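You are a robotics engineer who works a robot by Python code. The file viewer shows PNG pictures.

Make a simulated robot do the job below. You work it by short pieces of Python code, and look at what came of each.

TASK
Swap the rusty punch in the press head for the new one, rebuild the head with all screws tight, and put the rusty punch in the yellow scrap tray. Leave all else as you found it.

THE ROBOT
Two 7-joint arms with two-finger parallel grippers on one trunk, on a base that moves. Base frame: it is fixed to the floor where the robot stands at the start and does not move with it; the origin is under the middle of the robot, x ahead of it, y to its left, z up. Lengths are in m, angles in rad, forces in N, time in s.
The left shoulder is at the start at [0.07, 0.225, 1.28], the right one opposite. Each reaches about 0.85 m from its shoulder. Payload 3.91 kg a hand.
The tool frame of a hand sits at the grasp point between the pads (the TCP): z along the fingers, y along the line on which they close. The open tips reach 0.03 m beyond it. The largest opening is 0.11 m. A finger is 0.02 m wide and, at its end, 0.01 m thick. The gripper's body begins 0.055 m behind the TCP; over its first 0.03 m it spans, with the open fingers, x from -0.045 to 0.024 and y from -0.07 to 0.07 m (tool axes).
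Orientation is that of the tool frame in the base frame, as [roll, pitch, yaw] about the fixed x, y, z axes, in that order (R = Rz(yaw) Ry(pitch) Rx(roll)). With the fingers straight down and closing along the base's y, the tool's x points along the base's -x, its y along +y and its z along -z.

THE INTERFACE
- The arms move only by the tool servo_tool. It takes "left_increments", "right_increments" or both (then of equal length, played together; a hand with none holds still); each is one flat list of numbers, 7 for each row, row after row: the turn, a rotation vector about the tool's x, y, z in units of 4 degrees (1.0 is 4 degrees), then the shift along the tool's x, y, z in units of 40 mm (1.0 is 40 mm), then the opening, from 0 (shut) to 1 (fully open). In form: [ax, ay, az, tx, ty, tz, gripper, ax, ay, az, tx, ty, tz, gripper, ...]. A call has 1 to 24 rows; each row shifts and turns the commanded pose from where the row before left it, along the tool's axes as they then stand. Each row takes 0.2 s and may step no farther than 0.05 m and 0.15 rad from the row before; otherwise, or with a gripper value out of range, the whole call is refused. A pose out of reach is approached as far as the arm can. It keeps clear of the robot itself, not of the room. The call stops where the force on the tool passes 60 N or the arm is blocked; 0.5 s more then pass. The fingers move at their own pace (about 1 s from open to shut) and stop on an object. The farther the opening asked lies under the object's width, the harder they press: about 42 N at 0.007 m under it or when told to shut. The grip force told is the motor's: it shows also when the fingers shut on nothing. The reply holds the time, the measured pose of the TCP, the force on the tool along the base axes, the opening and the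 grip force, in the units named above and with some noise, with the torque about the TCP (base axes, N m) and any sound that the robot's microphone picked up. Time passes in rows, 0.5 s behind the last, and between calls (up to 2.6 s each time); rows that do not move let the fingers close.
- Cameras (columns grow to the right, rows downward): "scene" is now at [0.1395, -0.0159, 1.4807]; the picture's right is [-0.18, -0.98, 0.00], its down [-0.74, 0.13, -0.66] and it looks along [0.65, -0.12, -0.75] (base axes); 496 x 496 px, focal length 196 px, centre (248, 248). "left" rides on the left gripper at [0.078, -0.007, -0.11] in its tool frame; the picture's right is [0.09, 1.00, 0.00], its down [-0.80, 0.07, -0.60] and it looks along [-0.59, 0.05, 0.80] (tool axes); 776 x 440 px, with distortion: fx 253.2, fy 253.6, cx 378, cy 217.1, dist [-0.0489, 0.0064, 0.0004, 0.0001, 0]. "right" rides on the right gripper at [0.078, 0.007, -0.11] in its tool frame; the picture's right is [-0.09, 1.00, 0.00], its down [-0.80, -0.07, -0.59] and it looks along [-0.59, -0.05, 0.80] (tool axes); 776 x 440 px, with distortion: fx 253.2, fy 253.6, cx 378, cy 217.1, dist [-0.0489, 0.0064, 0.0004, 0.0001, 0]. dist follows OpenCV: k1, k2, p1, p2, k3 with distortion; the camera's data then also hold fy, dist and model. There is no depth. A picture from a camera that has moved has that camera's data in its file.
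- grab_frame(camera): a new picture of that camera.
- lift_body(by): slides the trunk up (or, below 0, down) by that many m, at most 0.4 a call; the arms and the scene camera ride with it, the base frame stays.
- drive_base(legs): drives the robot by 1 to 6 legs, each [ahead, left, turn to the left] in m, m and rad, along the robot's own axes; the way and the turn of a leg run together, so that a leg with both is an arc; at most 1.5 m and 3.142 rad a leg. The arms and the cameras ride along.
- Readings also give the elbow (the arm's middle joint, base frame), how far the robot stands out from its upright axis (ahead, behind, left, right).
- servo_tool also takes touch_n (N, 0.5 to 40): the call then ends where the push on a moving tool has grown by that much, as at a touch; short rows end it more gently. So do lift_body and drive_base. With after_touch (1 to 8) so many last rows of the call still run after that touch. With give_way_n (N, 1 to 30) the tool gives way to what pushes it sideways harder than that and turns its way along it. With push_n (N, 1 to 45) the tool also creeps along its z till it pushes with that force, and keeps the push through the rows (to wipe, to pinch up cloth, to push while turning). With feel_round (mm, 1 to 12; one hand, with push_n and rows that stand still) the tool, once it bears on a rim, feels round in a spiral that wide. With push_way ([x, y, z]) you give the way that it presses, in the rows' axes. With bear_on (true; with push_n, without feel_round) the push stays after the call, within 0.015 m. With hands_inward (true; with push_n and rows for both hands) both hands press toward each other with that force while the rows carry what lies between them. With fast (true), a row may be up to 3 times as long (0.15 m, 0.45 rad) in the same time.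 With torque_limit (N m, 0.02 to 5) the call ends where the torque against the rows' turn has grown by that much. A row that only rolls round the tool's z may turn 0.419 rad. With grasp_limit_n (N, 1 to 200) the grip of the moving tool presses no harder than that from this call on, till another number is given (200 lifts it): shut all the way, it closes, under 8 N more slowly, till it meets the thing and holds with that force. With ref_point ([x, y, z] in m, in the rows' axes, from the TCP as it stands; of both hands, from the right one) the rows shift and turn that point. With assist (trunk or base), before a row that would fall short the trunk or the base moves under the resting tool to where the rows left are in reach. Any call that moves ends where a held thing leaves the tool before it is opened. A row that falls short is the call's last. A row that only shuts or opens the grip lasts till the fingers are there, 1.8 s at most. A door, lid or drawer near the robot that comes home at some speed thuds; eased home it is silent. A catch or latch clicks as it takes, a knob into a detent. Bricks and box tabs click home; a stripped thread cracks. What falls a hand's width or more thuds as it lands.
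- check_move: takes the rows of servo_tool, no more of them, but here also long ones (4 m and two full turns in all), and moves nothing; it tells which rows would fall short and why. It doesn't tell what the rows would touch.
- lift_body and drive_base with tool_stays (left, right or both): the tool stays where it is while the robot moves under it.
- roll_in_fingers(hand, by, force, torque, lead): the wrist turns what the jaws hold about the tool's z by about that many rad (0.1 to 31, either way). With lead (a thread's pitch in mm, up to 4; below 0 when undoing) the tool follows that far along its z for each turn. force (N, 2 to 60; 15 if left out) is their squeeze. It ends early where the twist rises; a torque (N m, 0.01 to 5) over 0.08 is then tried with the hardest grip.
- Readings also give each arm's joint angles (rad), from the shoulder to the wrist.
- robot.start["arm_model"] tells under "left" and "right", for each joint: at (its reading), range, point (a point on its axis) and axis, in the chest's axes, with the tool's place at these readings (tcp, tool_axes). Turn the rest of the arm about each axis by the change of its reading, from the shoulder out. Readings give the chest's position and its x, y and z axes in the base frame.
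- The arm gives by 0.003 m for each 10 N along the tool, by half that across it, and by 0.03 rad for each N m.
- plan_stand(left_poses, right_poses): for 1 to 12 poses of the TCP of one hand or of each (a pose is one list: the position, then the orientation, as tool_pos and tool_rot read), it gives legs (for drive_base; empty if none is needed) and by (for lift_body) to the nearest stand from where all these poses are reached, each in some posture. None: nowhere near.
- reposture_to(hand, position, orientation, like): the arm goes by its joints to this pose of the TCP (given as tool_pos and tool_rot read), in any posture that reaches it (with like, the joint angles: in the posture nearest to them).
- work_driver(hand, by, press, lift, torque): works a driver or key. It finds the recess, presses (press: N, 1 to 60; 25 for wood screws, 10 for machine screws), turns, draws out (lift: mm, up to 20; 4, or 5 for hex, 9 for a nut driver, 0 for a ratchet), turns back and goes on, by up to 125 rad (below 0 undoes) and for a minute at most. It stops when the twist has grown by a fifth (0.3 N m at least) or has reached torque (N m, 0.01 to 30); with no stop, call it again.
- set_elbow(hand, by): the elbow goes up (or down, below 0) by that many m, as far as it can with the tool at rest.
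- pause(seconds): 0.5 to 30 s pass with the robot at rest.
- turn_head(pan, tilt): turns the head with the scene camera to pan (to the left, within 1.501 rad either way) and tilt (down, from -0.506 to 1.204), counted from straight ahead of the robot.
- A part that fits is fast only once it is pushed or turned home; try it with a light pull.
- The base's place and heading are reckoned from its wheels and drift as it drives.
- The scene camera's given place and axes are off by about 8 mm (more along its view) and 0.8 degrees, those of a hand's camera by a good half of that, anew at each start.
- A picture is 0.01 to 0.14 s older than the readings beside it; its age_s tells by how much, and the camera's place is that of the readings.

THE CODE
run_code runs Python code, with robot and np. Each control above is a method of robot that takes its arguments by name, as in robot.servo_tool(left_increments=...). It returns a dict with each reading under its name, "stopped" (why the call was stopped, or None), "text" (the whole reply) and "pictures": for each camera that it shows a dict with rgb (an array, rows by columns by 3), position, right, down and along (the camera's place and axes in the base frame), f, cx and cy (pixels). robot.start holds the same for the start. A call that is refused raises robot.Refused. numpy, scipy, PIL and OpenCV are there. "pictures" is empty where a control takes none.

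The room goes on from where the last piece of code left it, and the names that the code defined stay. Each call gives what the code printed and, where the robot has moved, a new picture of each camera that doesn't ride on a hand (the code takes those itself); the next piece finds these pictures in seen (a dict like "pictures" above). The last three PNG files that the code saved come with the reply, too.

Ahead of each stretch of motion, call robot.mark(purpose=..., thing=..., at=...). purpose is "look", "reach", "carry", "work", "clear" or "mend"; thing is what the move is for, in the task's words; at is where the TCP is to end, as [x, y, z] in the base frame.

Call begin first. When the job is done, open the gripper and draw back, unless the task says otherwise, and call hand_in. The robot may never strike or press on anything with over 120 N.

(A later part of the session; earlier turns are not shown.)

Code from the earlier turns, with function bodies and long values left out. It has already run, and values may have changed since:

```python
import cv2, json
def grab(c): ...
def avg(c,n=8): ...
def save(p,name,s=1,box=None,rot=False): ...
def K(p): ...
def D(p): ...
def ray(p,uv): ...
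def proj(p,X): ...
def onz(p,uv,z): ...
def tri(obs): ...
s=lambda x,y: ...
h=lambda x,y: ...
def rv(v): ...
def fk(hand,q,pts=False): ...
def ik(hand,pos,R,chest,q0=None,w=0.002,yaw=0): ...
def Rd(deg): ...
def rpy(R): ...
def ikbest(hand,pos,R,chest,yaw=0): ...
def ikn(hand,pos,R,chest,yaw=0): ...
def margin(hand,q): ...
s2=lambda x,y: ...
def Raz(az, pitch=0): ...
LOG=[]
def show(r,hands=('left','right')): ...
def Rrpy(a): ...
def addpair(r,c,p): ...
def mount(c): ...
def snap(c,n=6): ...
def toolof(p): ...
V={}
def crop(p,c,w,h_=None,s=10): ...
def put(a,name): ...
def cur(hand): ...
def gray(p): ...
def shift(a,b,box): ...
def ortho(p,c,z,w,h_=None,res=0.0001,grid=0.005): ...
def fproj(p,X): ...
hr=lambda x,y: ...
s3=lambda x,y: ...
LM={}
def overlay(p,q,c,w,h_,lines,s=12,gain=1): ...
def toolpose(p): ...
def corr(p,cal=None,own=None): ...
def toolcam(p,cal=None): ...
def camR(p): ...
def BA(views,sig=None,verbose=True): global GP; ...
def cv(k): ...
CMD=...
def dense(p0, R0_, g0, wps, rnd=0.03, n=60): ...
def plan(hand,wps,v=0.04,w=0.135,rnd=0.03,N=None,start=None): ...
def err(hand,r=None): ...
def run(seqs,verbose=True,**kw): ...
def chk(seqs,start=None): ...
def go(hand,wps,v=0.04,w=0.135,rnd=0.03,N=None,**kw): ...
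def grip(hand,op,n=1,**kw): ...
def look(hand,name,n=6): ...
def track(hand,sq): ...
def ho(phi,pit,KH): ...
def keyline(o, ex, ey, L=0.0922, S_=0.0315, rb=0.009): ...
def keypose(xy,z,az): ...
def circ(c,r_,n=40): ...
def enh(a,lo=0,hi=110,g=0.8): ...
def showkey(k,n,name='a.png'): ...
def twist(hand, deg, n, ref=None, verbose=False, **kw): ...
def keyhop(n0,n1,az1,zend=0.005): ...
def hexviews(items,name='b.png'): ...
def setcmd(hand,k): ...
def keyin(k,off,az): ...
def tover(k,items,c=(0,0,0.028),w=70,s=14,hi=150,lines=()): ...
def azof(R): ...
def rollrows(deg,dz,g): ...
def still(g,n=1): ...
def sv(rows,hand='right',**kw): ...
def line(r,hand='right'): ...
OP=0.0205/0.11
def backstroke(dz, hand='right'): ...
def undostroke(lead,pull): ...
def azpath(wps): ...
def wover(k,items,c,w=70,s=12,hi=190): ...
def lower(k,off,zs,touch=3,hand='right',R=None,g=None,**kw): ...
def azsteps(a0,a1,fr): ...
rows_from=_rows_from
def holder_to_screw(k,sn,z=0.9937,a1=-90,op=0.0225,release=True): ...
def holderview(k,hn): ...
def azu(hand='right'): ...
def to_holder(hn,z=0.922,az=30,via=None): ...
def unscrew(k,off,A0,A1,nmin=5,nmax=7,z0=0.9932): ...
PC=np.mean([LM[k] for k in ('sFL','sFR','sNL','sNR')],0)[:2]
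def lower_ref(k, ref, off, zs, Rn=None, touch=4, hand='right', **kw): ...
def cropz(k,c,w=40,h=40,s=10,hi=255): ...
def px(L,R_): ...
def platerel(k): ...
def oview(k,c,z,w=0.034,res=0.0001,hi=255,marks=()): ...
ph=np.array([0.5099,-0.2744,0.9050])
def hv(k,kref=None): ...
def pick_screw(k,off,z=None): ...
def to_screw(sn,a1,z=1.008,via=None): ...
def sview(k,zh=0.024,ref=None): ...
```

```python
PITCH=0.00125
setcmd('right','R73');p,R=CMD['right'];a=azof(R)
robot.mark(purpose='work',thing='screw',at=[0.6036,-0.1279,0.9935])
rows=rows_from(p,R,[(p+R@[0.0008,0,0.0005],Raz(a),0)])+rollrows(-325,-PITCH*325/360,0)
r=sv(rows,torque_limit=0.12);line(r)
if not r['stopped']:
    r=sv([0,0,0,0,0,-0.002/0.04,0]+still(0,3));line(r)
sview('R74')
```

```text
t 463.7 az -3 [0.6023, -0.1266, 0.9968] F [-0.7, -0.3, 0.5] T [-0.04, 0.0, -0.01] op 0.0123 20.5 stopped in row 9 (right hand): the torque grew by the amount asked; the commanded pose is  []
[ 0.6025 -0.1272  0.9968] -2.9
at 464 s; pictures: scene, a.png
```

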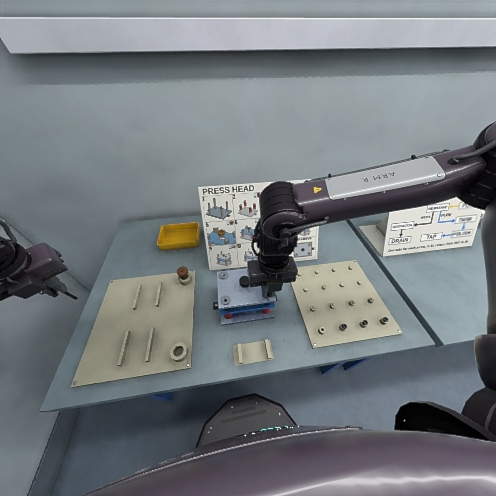

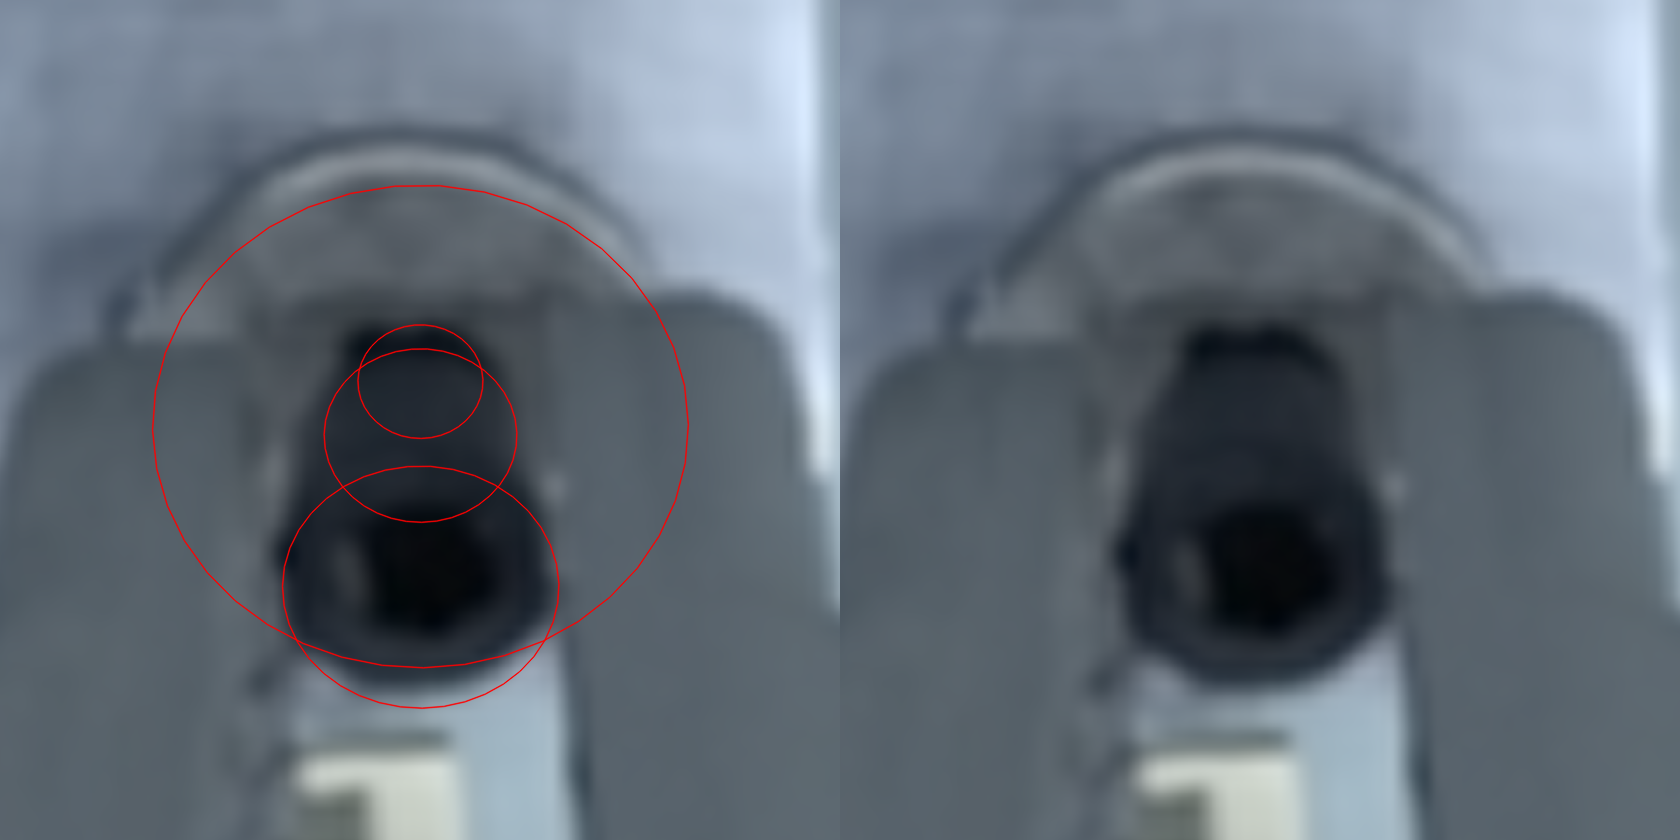

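```python
print(LOG[-1]['text'][:1500])
V['S74']=snap('scene',8)
ims=[]
for k in ['R20','R23','R24_0','R24_1','R73','R74']:
    t,R=V[k]['tool']
    ims.append(tover(k,[((0,0,0.025),0.006),((0,0,t[2]-0.9585),0.0125)],c=(0,0,0.035),w=56,s=10,hi=160))
put(np.vstack([np.hstack(ims[:3]),np.hstack(ims[3:])]),'b.png')
save(V['R74'],'c.png',2,box=(150,20,620,280))
```

```text
time_s: 463.7
left_tool_pos: [0.6368, 0.3495, 1.0975]
left_tool_rot: [3.14, -0.266, 0.527]
left_force: [-0.3, -0.3, -0.6]
left_wrist_torque: [-0.01, 0.01, 0.02]
left_opening: 0.0051
left_gripper_force: 42.4
left_joint angles: [2.597, 1.18, -2.457, 2.108, -1.412, 0.077, -0.246]
left_elbow: [0.3456, 0.4889, 1.3705]
right_tool_pos: [0.6023, -0.1266, 0.9968]
right_tool_rot: [3.136, 0.008, -0.05]
right_force: [-0.7, -0.3, 0.5]
right_wrist_torque: [-0.04, 0.0, -0.01]
right_opening: 0.0123
right_gripper_force: 20.5
right_joint angles: [1.92, 0.597, -2.0, 2.051, -1.243, 0.155, -0.105]
right_elbow: [0.514, -0.3877, 1.351]
right joints allow a turn about the tool's z of: [3.142, -2.967]
trunk travel left (down, up): [-0.768, 0.172]
robot x, y, heading: [0.1986, -0.0097, 0.0]
stands out: [0.508, 0.265, 0.577, 0.451]
chest position: [0.2025, -0.0064, 1.271]
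chest axes: [[1.0, -0.0006, -0.0034], [0.0006, 1.0, -0.0008], [0.0034, 0.0008, 1.0]]
head pan, tilt: [-0.18, 0.845]
stopped in row 9 (right hand): the torque grew by the amount asked; the commanded pose is now the measured one
at 464 s; pictures: b.png, c.png
```

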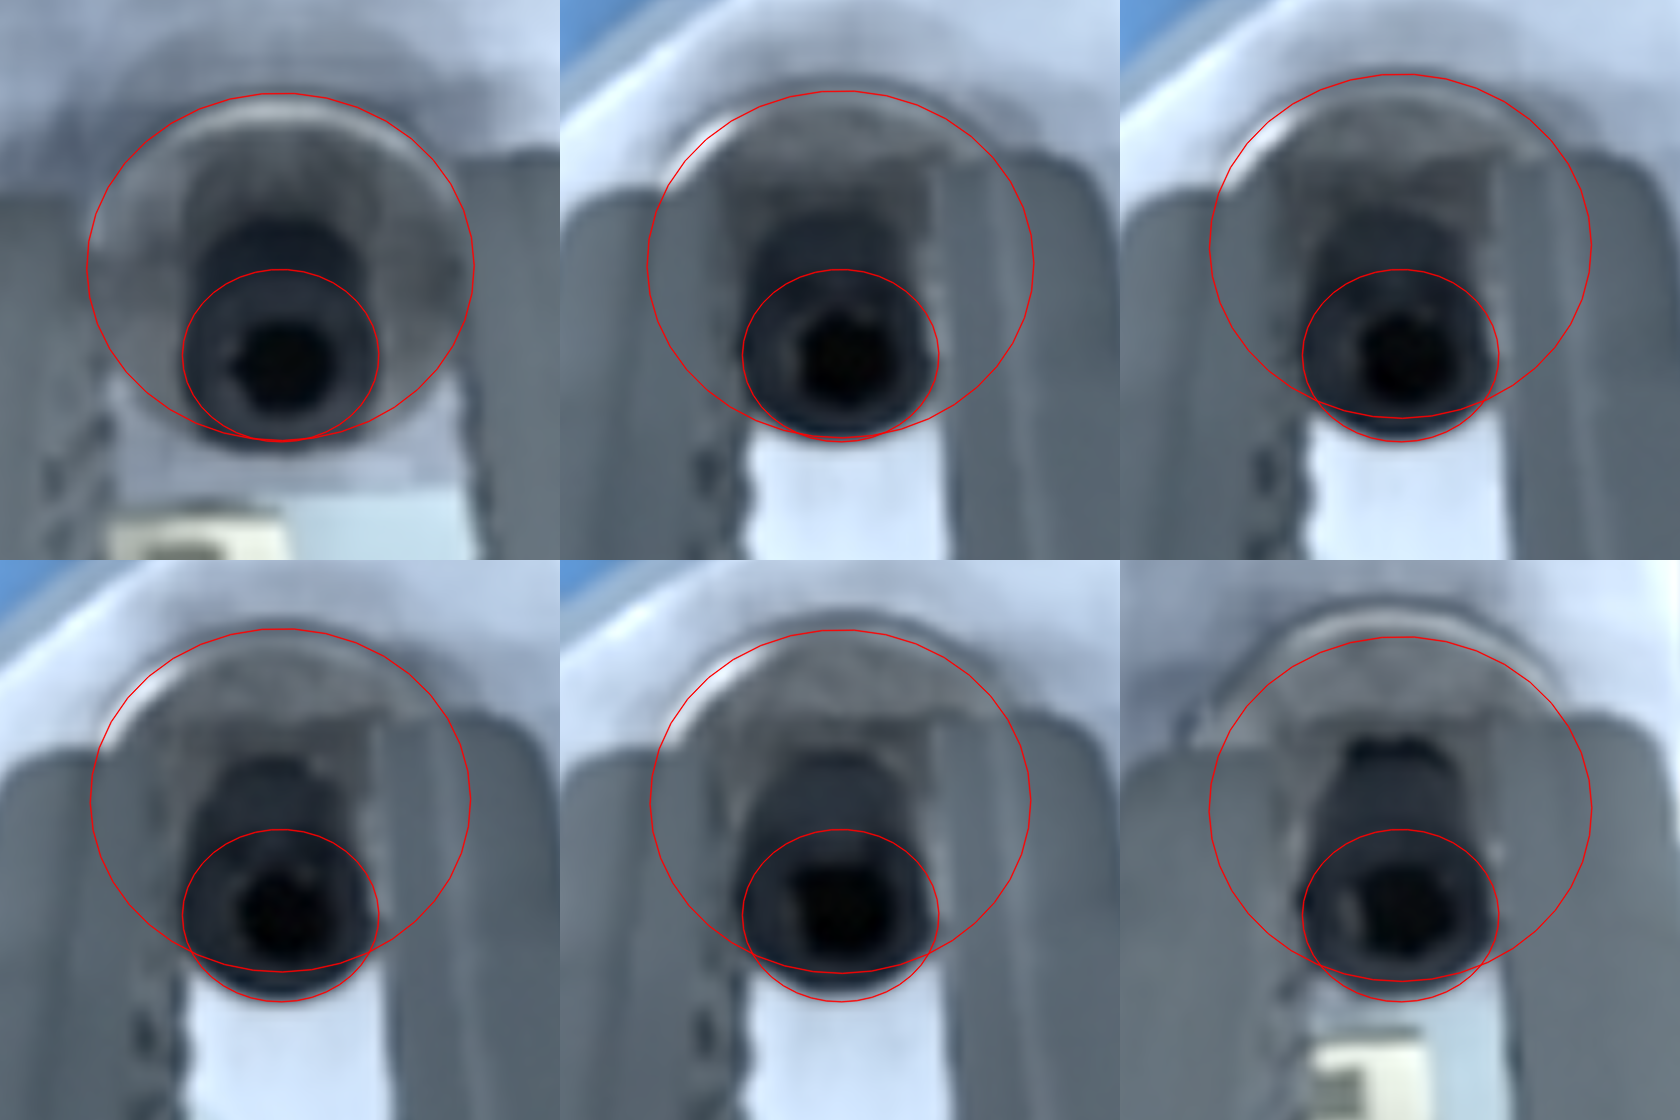

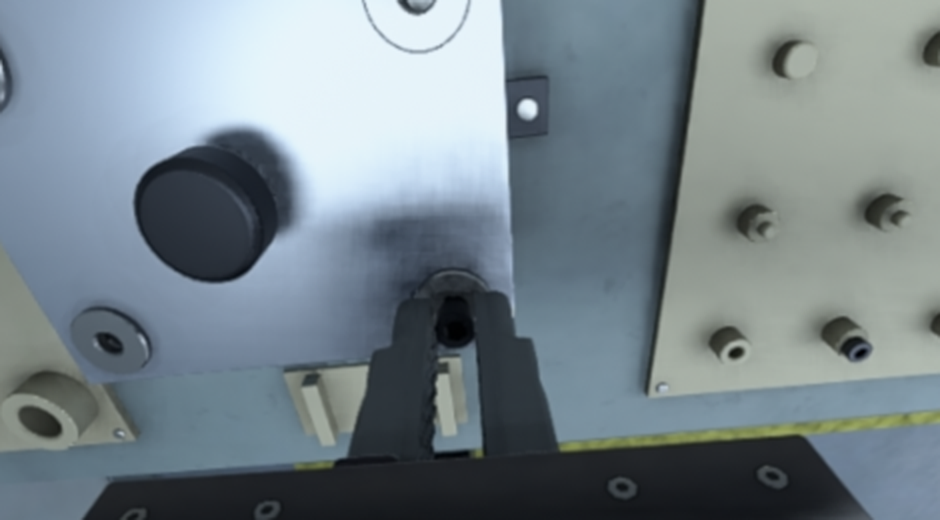

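```python
setcmd('right','R74')
r=sv([0,0,0,0.0016/0.04,-0.0006/0.04,0,0]+still(0,3));line(r)
look('right','R75a',12)
r=sv([0,0,0,0,0,-0.0018/0.04,0]+still(0,3));line(r)
sview('R75')
ims=[]
for k in ['R74','R75a','R75']:
    t,R=V[k]['tool'];print(t)
    ims.append(tover(k,[((0,0,0.025),0.006),((0,0,t[2]-0.9585),0.0125)],c=(0,0,0.035),w=56,s=10,hi=160))
put(np.hstack(ims),'a.png')
```

```text
t 464.6 az -3 [0.6025, -0.1266, 0.9968] F [-4.4, -1.2, 3.1] T [-0.06, 0.12, -0.01] op 0.0123 20.7  []
t 465.5 az -3 [0.6025, -0.1266, 0.9968] F [-3.9, -1.2, -2.2] T [0.02, 0.07, 0.0] op 0.0123 20.6  []
[ 0.6029 -0.1269  0.9973] -2.8
[ 0.6025 -0.1272  0.9968]
[ 0.6028 -0.1269  0.9973]
[ 0.6029 -0.1269  0.9973]
at 466 s; pictures: scene, a.png
```

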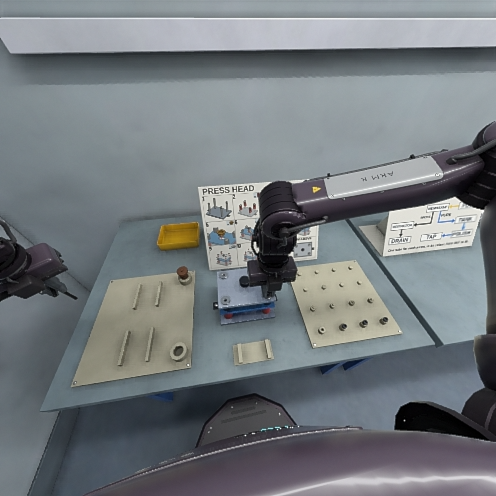

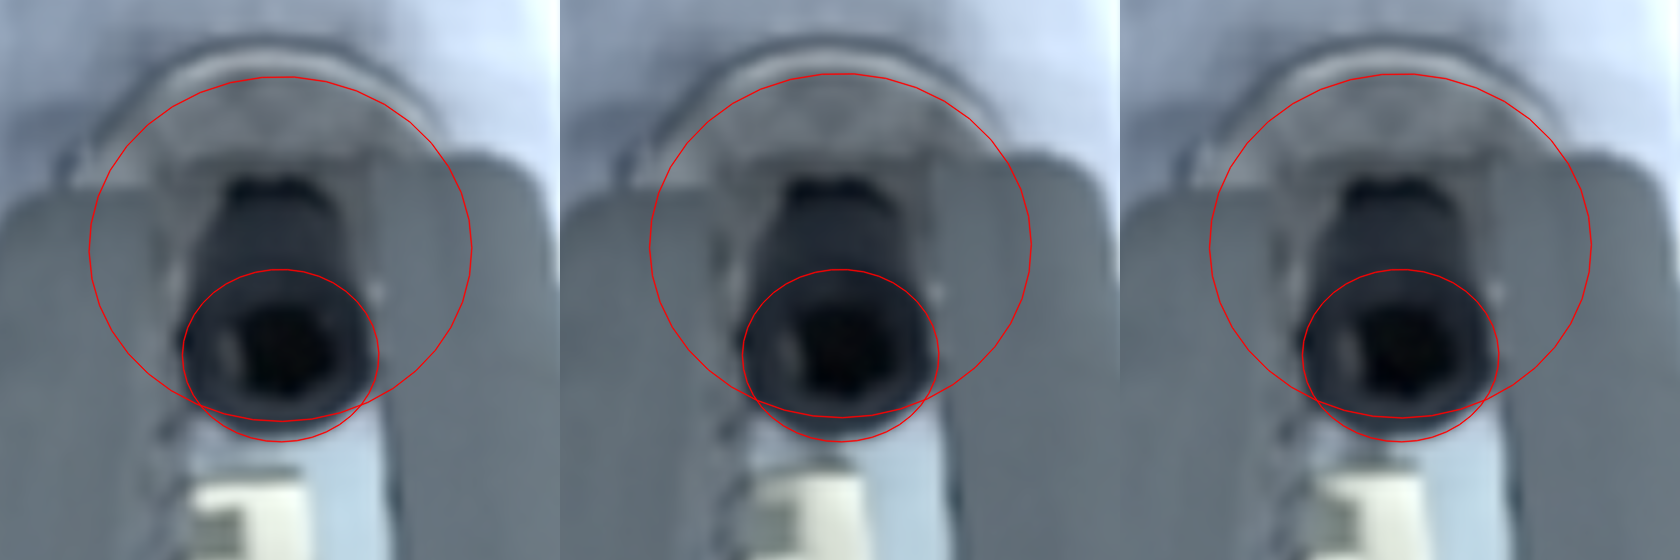

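```python
def ov(k,c,z,w,res,hi=220,marks=()):
    im=ortho(corr(V[k]),c,z,w,res=res,grid=0).astype(np.float32)
    im=enh(im,0,hi,0.7).astype(np.uint8).copy();n=im.shape[0]
    for r_ in marks: cv2.circle(im,(n//2,n//2),int(r_/res),(255,0,0),1,cv2.LINE_AA)
    return im
rows=[]
for k,zh in [('R20',0.9665),('R19',0.9665),('R75',0.9725)]:
    rows.append(np.hstack([ov(k,LM['sNR'],zh,0.034,0.0001,hi=120,marks=(0.006,)),ov(k,LM['sNR'],0.9585,0.034,0.0001,marks=(0.0125,)),ov(k,LM['sNL'],0.9585,0.034,0.0001,marks=(0.0125,)),ov(k,LM['sFR'],0.9585,0.034,0.0001,hi=255,marks=(0.0125,)),ov(k,PC,0.984,0.034,0.0001,hi=120,marks=(0.015,))]))
put(np.vstack(rows),'a.png')
```

```text
at 466 s; pictures: a.png
```

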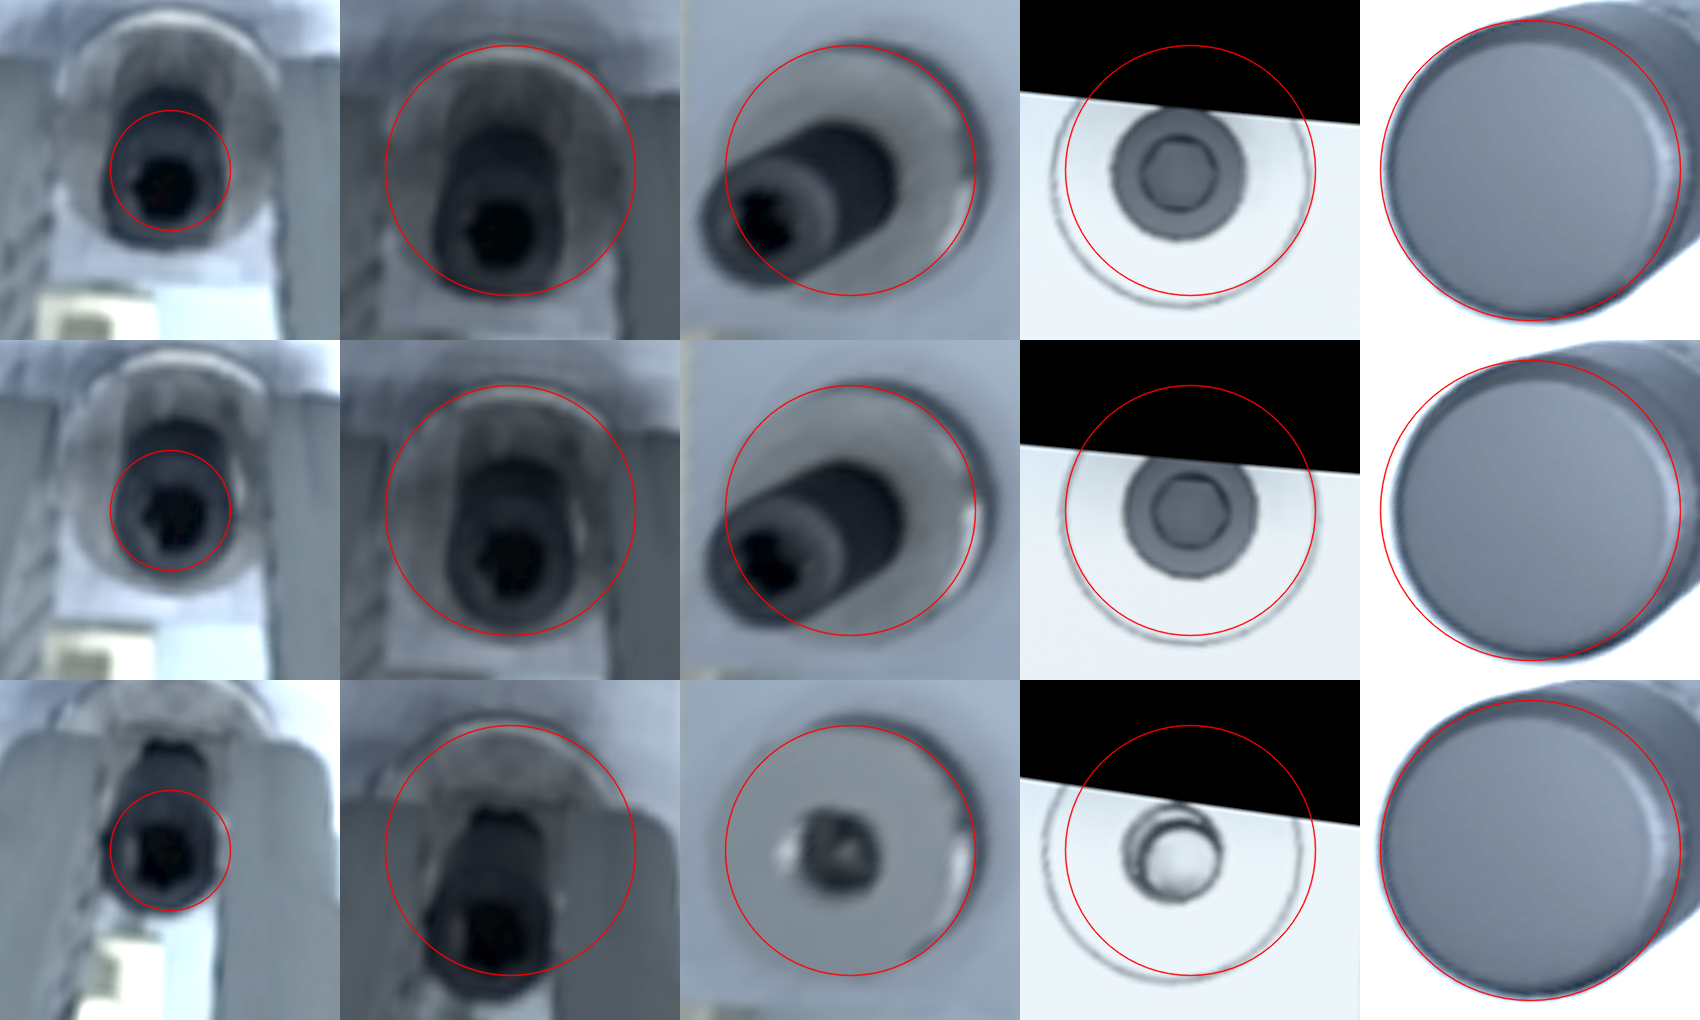

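```python
rows=[0,0,0,-0.0011/0.04,0.0004/0.04,0.0008/0.04,0]+rollrows(-168,-PITCH*168/360,0)
r=sv(rows,torque_limit=0.12);line(r)
sview('R76')
```

```text
t 467.9 az -171 [0.6045, -0.1271, 0.9972] F [3.5, -0.7, -1.8] T [0.07, -0.13, 0.03] op 0.0123 20.7  []
[ 0.6049 -0.1281  0.9977] -170.7
at 468 s; pictures: scene, a.png
```

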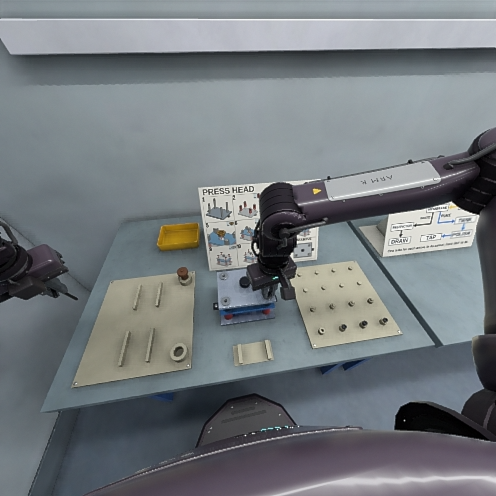

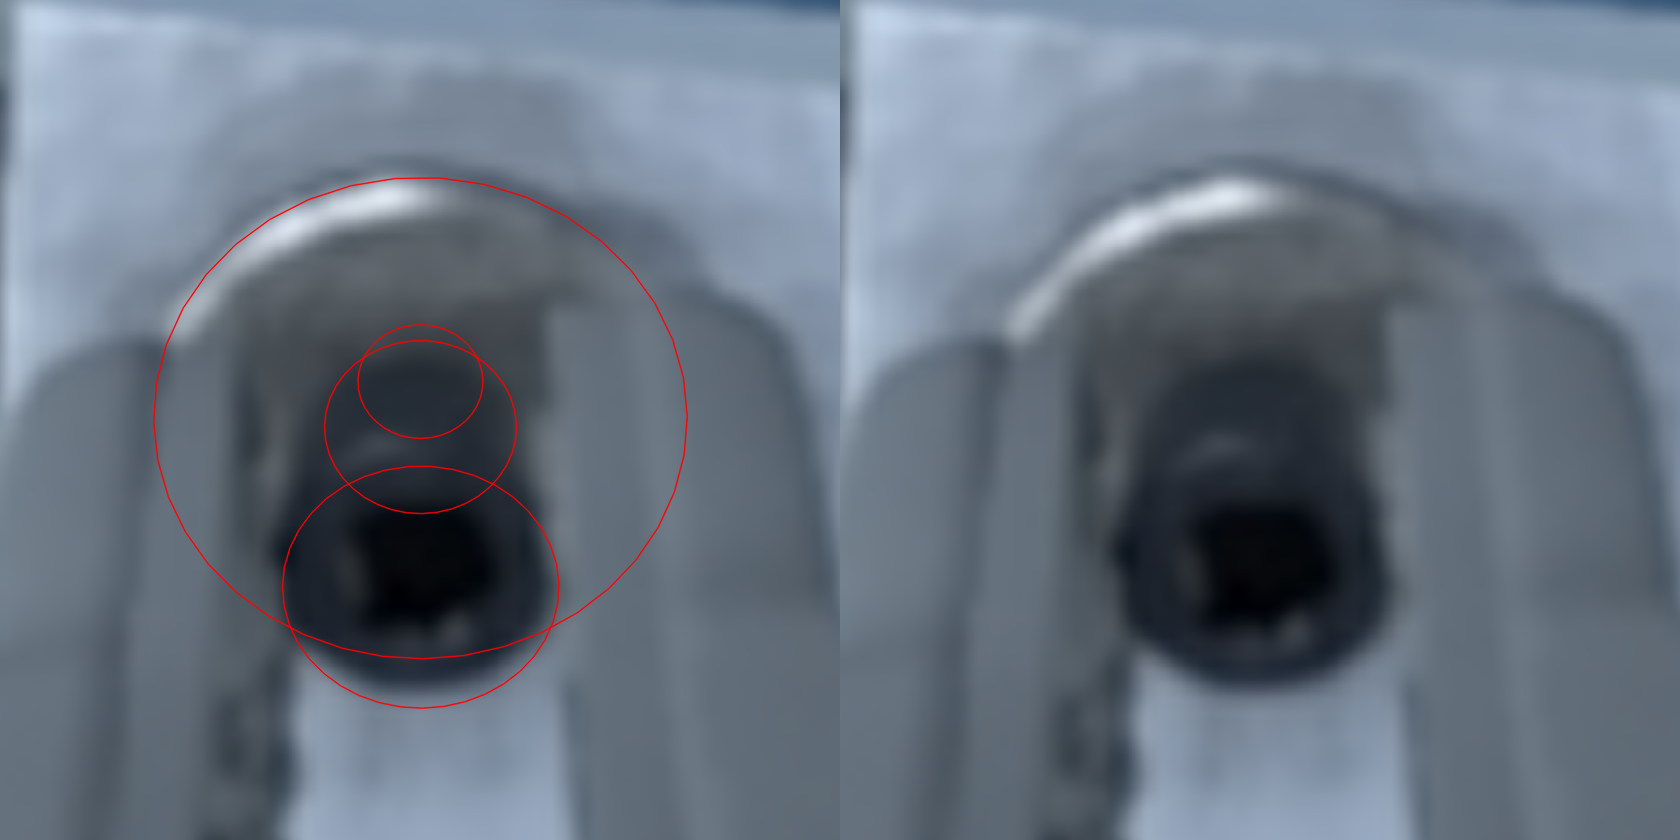

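```python
def runin(A1,A0,done=0,nmax=7,first_dz=0.0,first_xy=(0,0),zmin=0.9936,lim=0.11,ztop=0.9975):
    # the hand grips at azimuth about A0 (low); open, go back to A1, shut, turn clockwise to A0 ...
    dz=first_dz;tot=done
    for i in range(nmax):
        a=azu();span=A1-A0
        rows=still(OP)+([0,0,0,first_xy[0]/0.04,first_xy[1]/0.04,0,OP] if i==0 and any(first_xy) else [])+rollrows(A1-a,dz,OP)
        r=sv(rows)
        if r['stopped']: line(r);return False
        zb=r['right_tool_pos'][2];a1=azu()
        kw={'torque_limit':lim} if tot+span>1300 else {}
        r=sv(still(0)+rollrows(-span,-PITCH*span/360,0),grasp_limit_n=20,**kw);tot+=a1-azu();print('tot %.0f'%tot,'zb',zb,end=' ');line(r)
        if r['stopped'] or not 0.010<r['right_opening']<0.0138: return tot
        zend=max(zmin,ztop-PITCH*(tot+span)/360)          # where the next stroke is to end
        znow=0.5*(zb-PITCH*span/360)+0.5*r['right_tool_pos'][2]
        dz=float(np.clip(zend+PITCH*span/360-znow,-0.0012,0.0015))
    return tot
tot=runin(165,-172,done=321,nmax=3,first_dz=-0.0006)
sview('R77')
```

```text
tot 658 zb 0.9972 t 478.0 az -172 [0.6045, -0.1275, 0.9965] F [2.6, 2.7, 1.1] T [0.06, -0.04, 0.01] op 0.0116 20.8  []
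tot 996 zb 0.9952 t 487.0 az -172 [0.6035, -0.1278, 0.995] F [0.2, 2.2, 0.9] T [0.09, -0.06, 0.01] op 0.0119 16.5  []
tot 1333 zb 0.9938 t 496.1 az -172 [0.6039, -0.128, 0.9931] F [0.0, 3.3, 2.0] T [0.06, -0.02, 0.02] op 0.0124 20.5  []
[ 0.6037 -0.1283  0.9935] -172.1
at 496 s; pictures: scene, a.png
```

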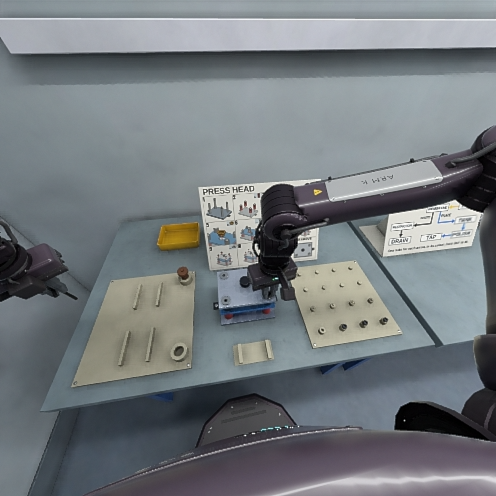

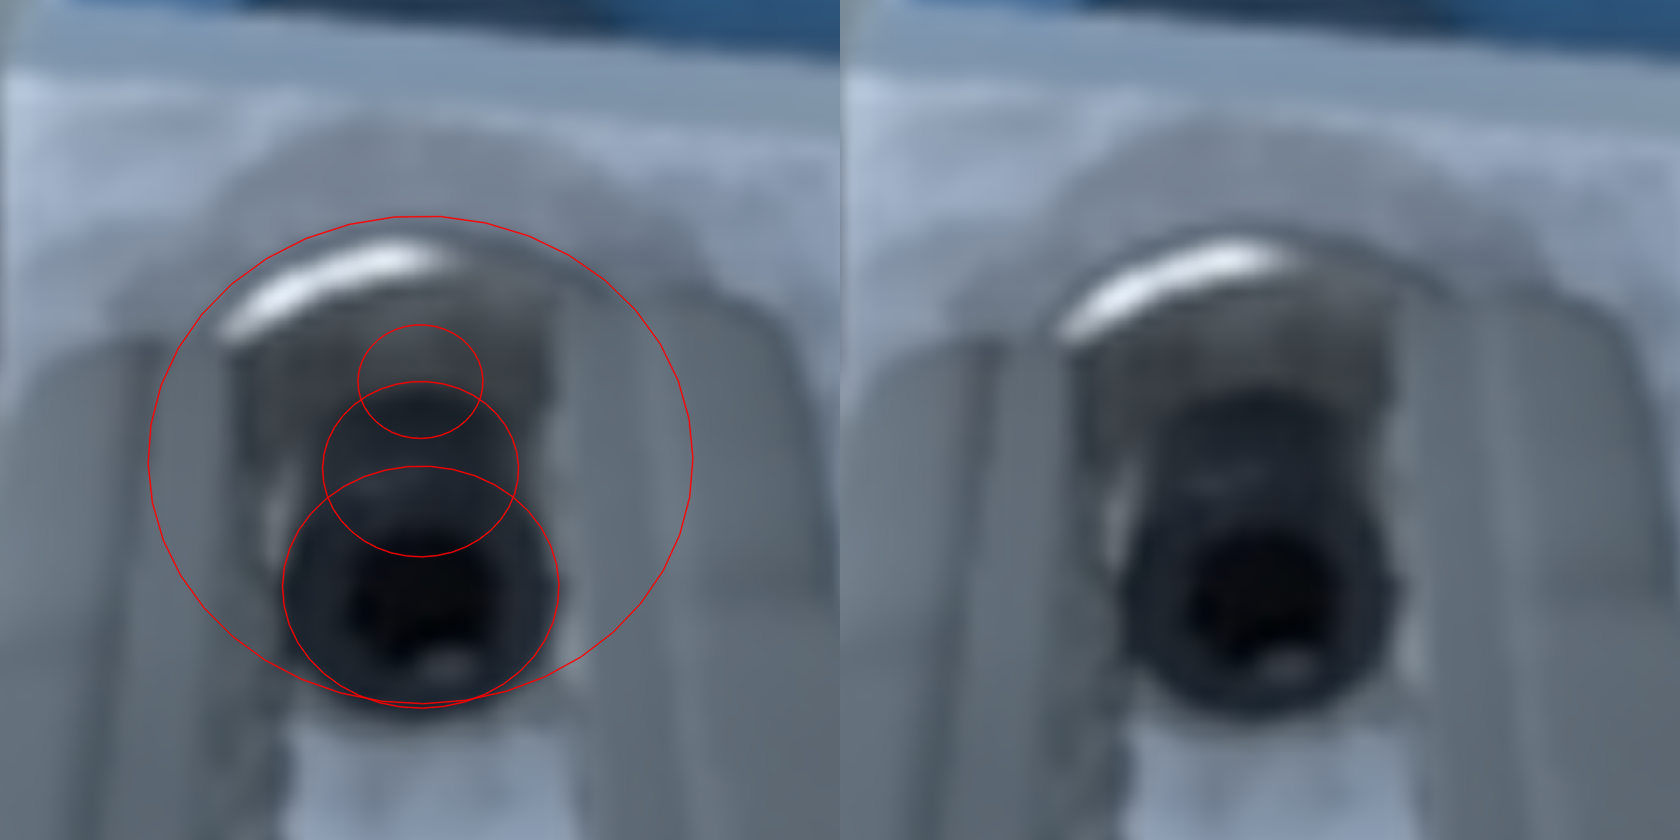

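```python
tot=runin(165,-172,done=tot,nmax=3,first_dz=0.0015,first_xy=(0,0))
sview('R78')
```

```text
tot 1671 zb 0.9934 t 505.1 az -172 [0.6031, -0.128, 0.9932] F [0.7, 2.3, 1.8] T [0.05, -0.07, 0.02] op 0.0117 18.1  []
tot 1827 zb 0.9942 t 513.4 az 9 [0.6029, -0.1283, 0.9946] F [-0.4, 2.7, 0.7] T [0.04, -0.02, -0.03] op 0.0107 18.1 stopped in row 10 (right hand): the torque grew by the amount asked; the commanded pose is []
[ 0.6025 -0.1279  0.9945] 9.1
at 513 s; pictures: scene, a.png
```

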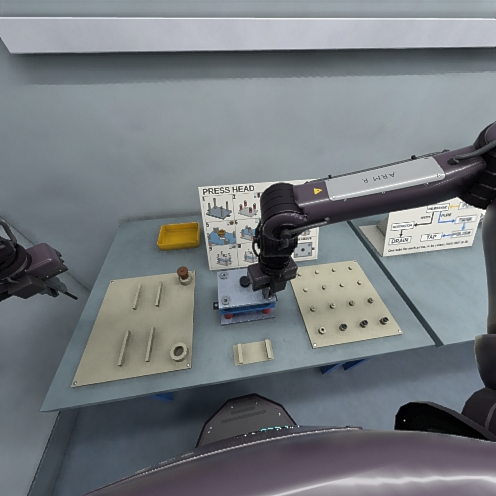

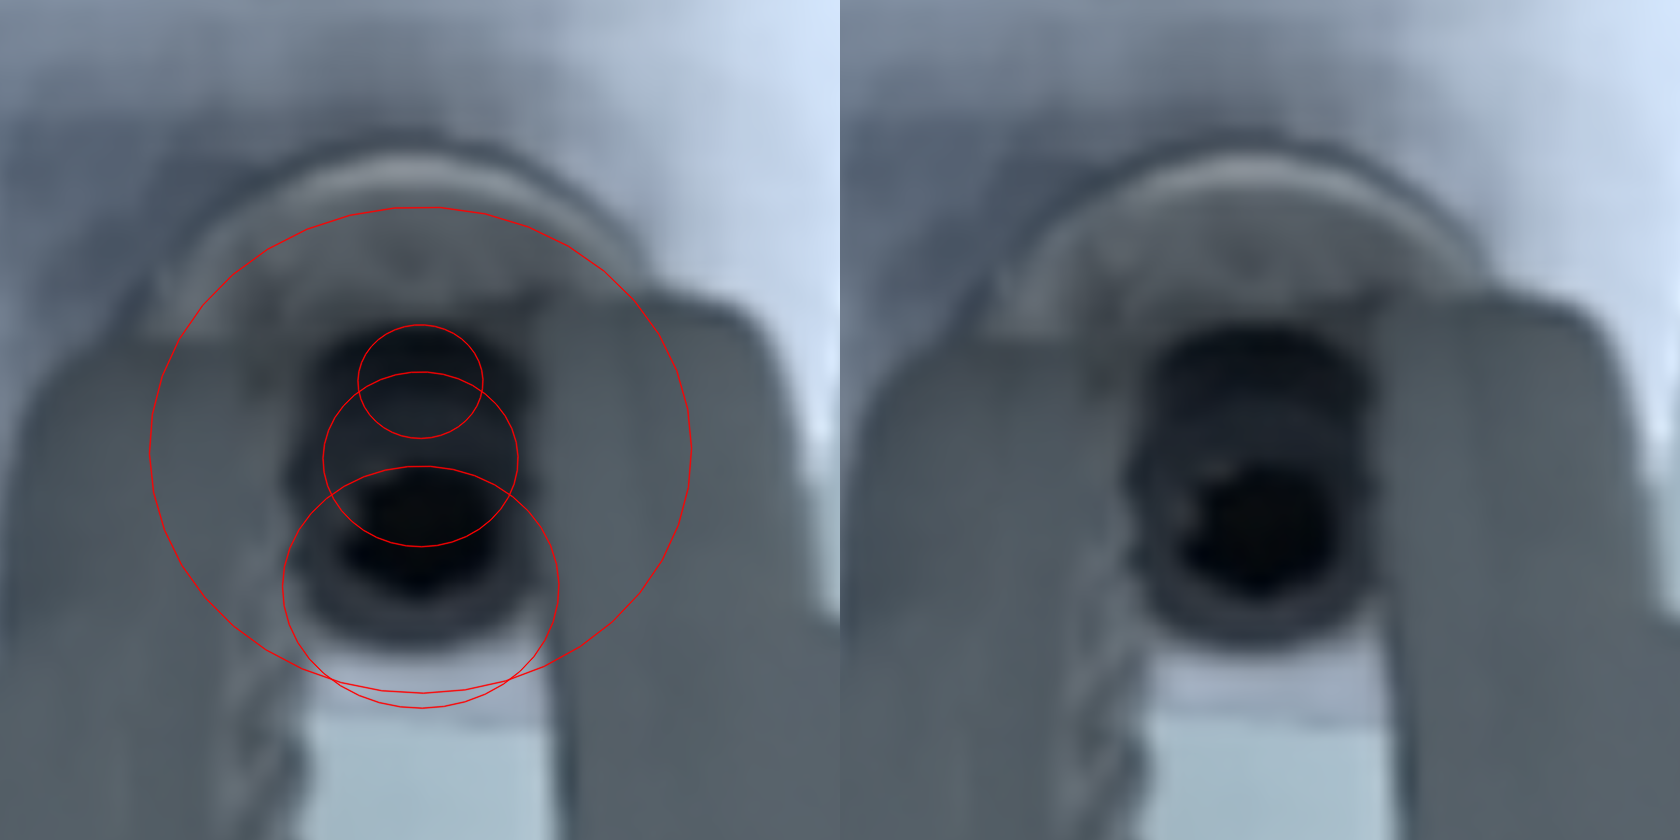

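```python
r=sv(rollrows(-20,0,0)+still(0,3));line(r)
sview('R79')
```

```text
t 514.5 az -10 [0.6027, -0.1279, 0.9946] F [0.7, 2.5, 1.0] T [0.05, -0.04, 0.09] op 0.0108 18.2  []
[ 0.6021 -0.1285  0.9951] -10.1
at 515 s; pictures: scene, a.png
```

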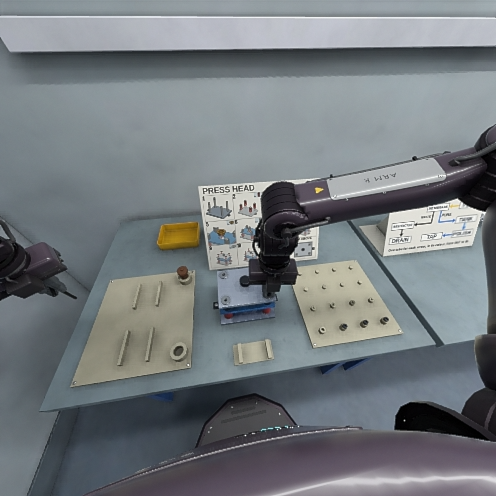

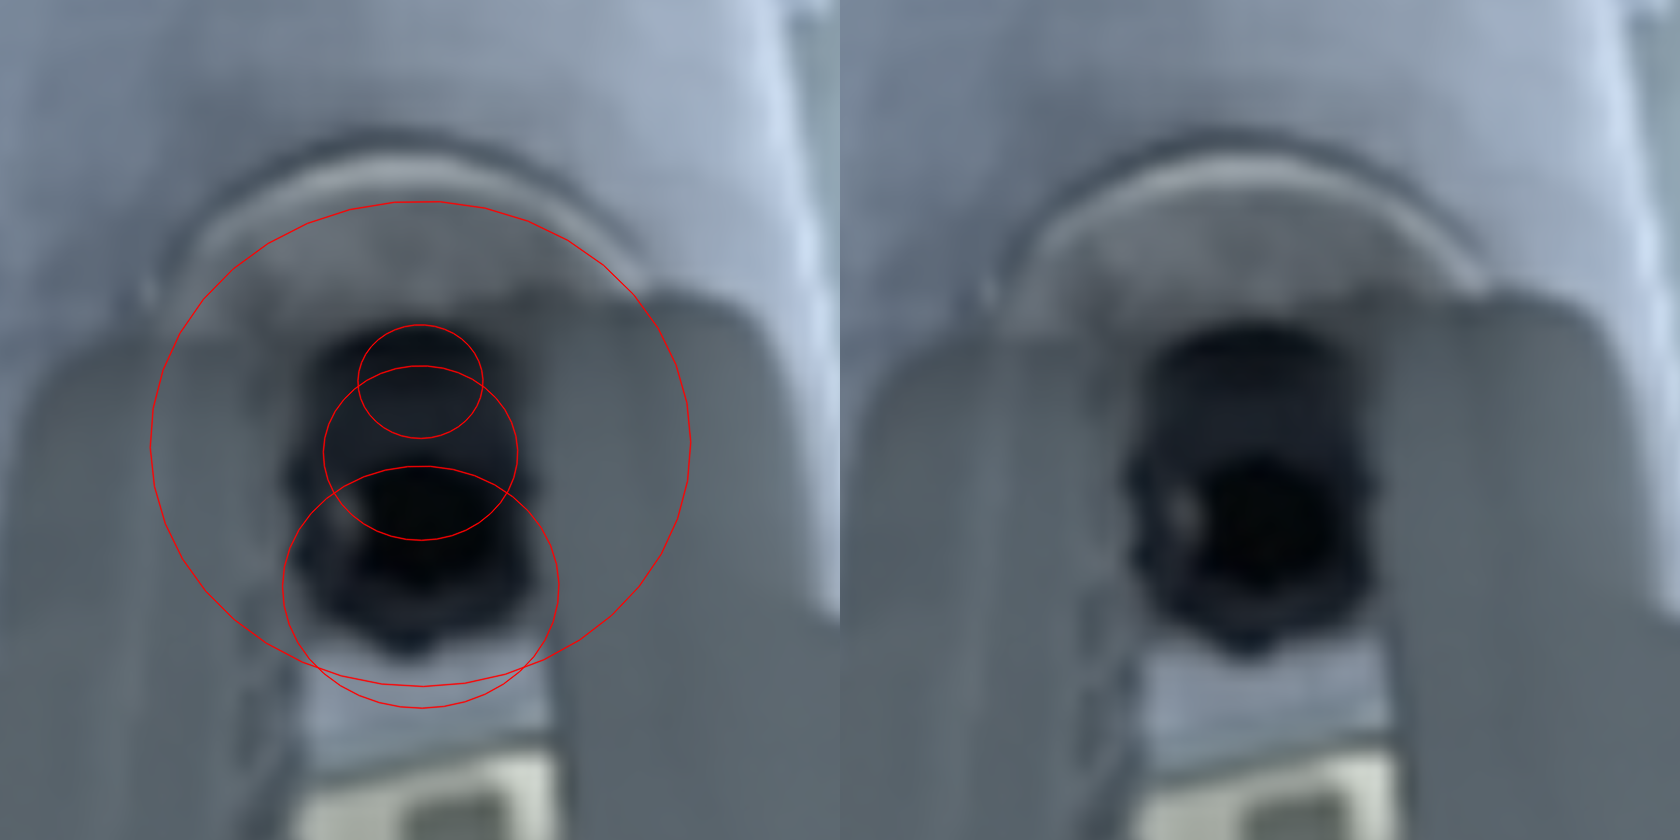

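```python
def screw_to_holder(hn,az,z=0.9048,via=None):
    p,R=CMD['right'];a0=azu();H=LM[hn]
    robot.mark(purpose='clear',thing='screw',at=(p+[0,0,0.025]).tolist())
    r=grip('right',0.0215,verbose=False)
    A=lambda f:Raz(a0+(az-a0)*f)
    d=(H-p)[:2];ex=np.array([p[0]+d[0]*0.65,min(p[1]+d[1]*0.65,-0.225),1.005])
    robot.mark(purpose='reach',thing='screw',at=[H[0],H[1],z])
    wps=[(p+[0,0,0.03],A(0.04))]+([(via,A(0.3))] if via is not None else [])+[(ex,A(0.65)),([H[0],H[1],z+0.045],A(0.97)),([H[0],H[1],z],A(1))]
    return go('right',wps,rnd=[0.012]+[0.04]*(len(wps)-3)+[0.02],w=0.145)
setcmd('right','R79')
r=screw_to_holder('h2',30)
hv('R80','R32')
```

```text
10 rows: every row is in reach
t 519.0 stopped: None | right joints allow a turn about the tool's z of: [4.363, -1.571]
  right p [0.5069, -0.3397, 0.9046] rpy [3.138, 0.002, 0.52] F [-0.2, -0.9, -0.3] T [-0.03, -0.03, 0.02] op 0.0221 g 0.1 q [ 1.9   1.46 -2.33  2.24 -1.2  -0.24 -1.37]
   err mm/mrad [-0.   0.6 -0.2] [-4.1 -0.1 -3.6]
[ 0.5065 -0.34    0.9055]
at 519 s; pictures: scene, a.png
```

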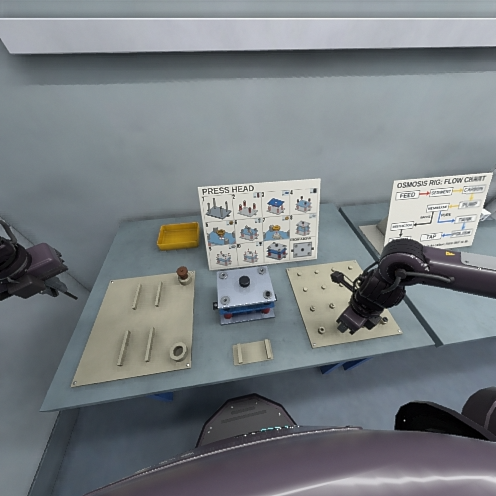

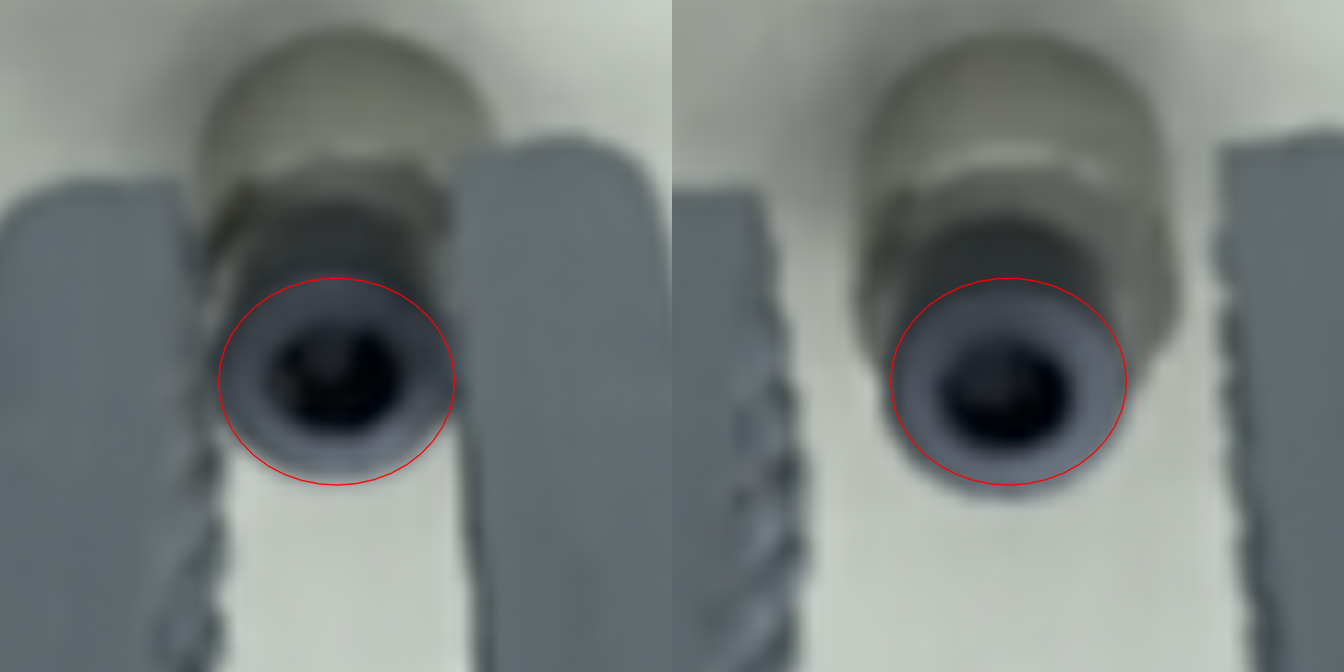

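```python
assert pick_screw('R80',(-0.0001,-0.0002,0.0003))
r=to_screw('sFR',150,z=1.0075)
sview('R81');print((np.array([*LM['sFR'][:2],0.9585])-V['R81']['tool'][0])@V['R81']['tool'][1])
```

```text
t 520.7 az 30 [0.5071, -0.3398, 0.9048] F [-0.5, -0.1, 1.7] T [-0.02, 0.0, 0.01] op 0.0122 15.7  []
17 rows: every row is in reach
t 525.2 stopped: None | right joints allow a turn about the tool's z of: [5.934, -0.175]
  right p [0.6883, -0.1327, 1.0081] rpy [3.14, -0.003, 2.614] F [-0.2, 0.3, -1.2] T [0.0, 0.01, 0.03] op 0.012 g 20.6 q [ 1.93  0.49 -2.08  1.73 -1.19  0.26 -2.97]
   err mm/mrad [ 0.6 -1.1  0.6] [ 2.9  1.8 -4. ]
[ 0.6879 -0.1323  1.008 ] 149.7
[0.0003 0.0004 0.0495]
at 525 s; pictures: scene, a.png
```

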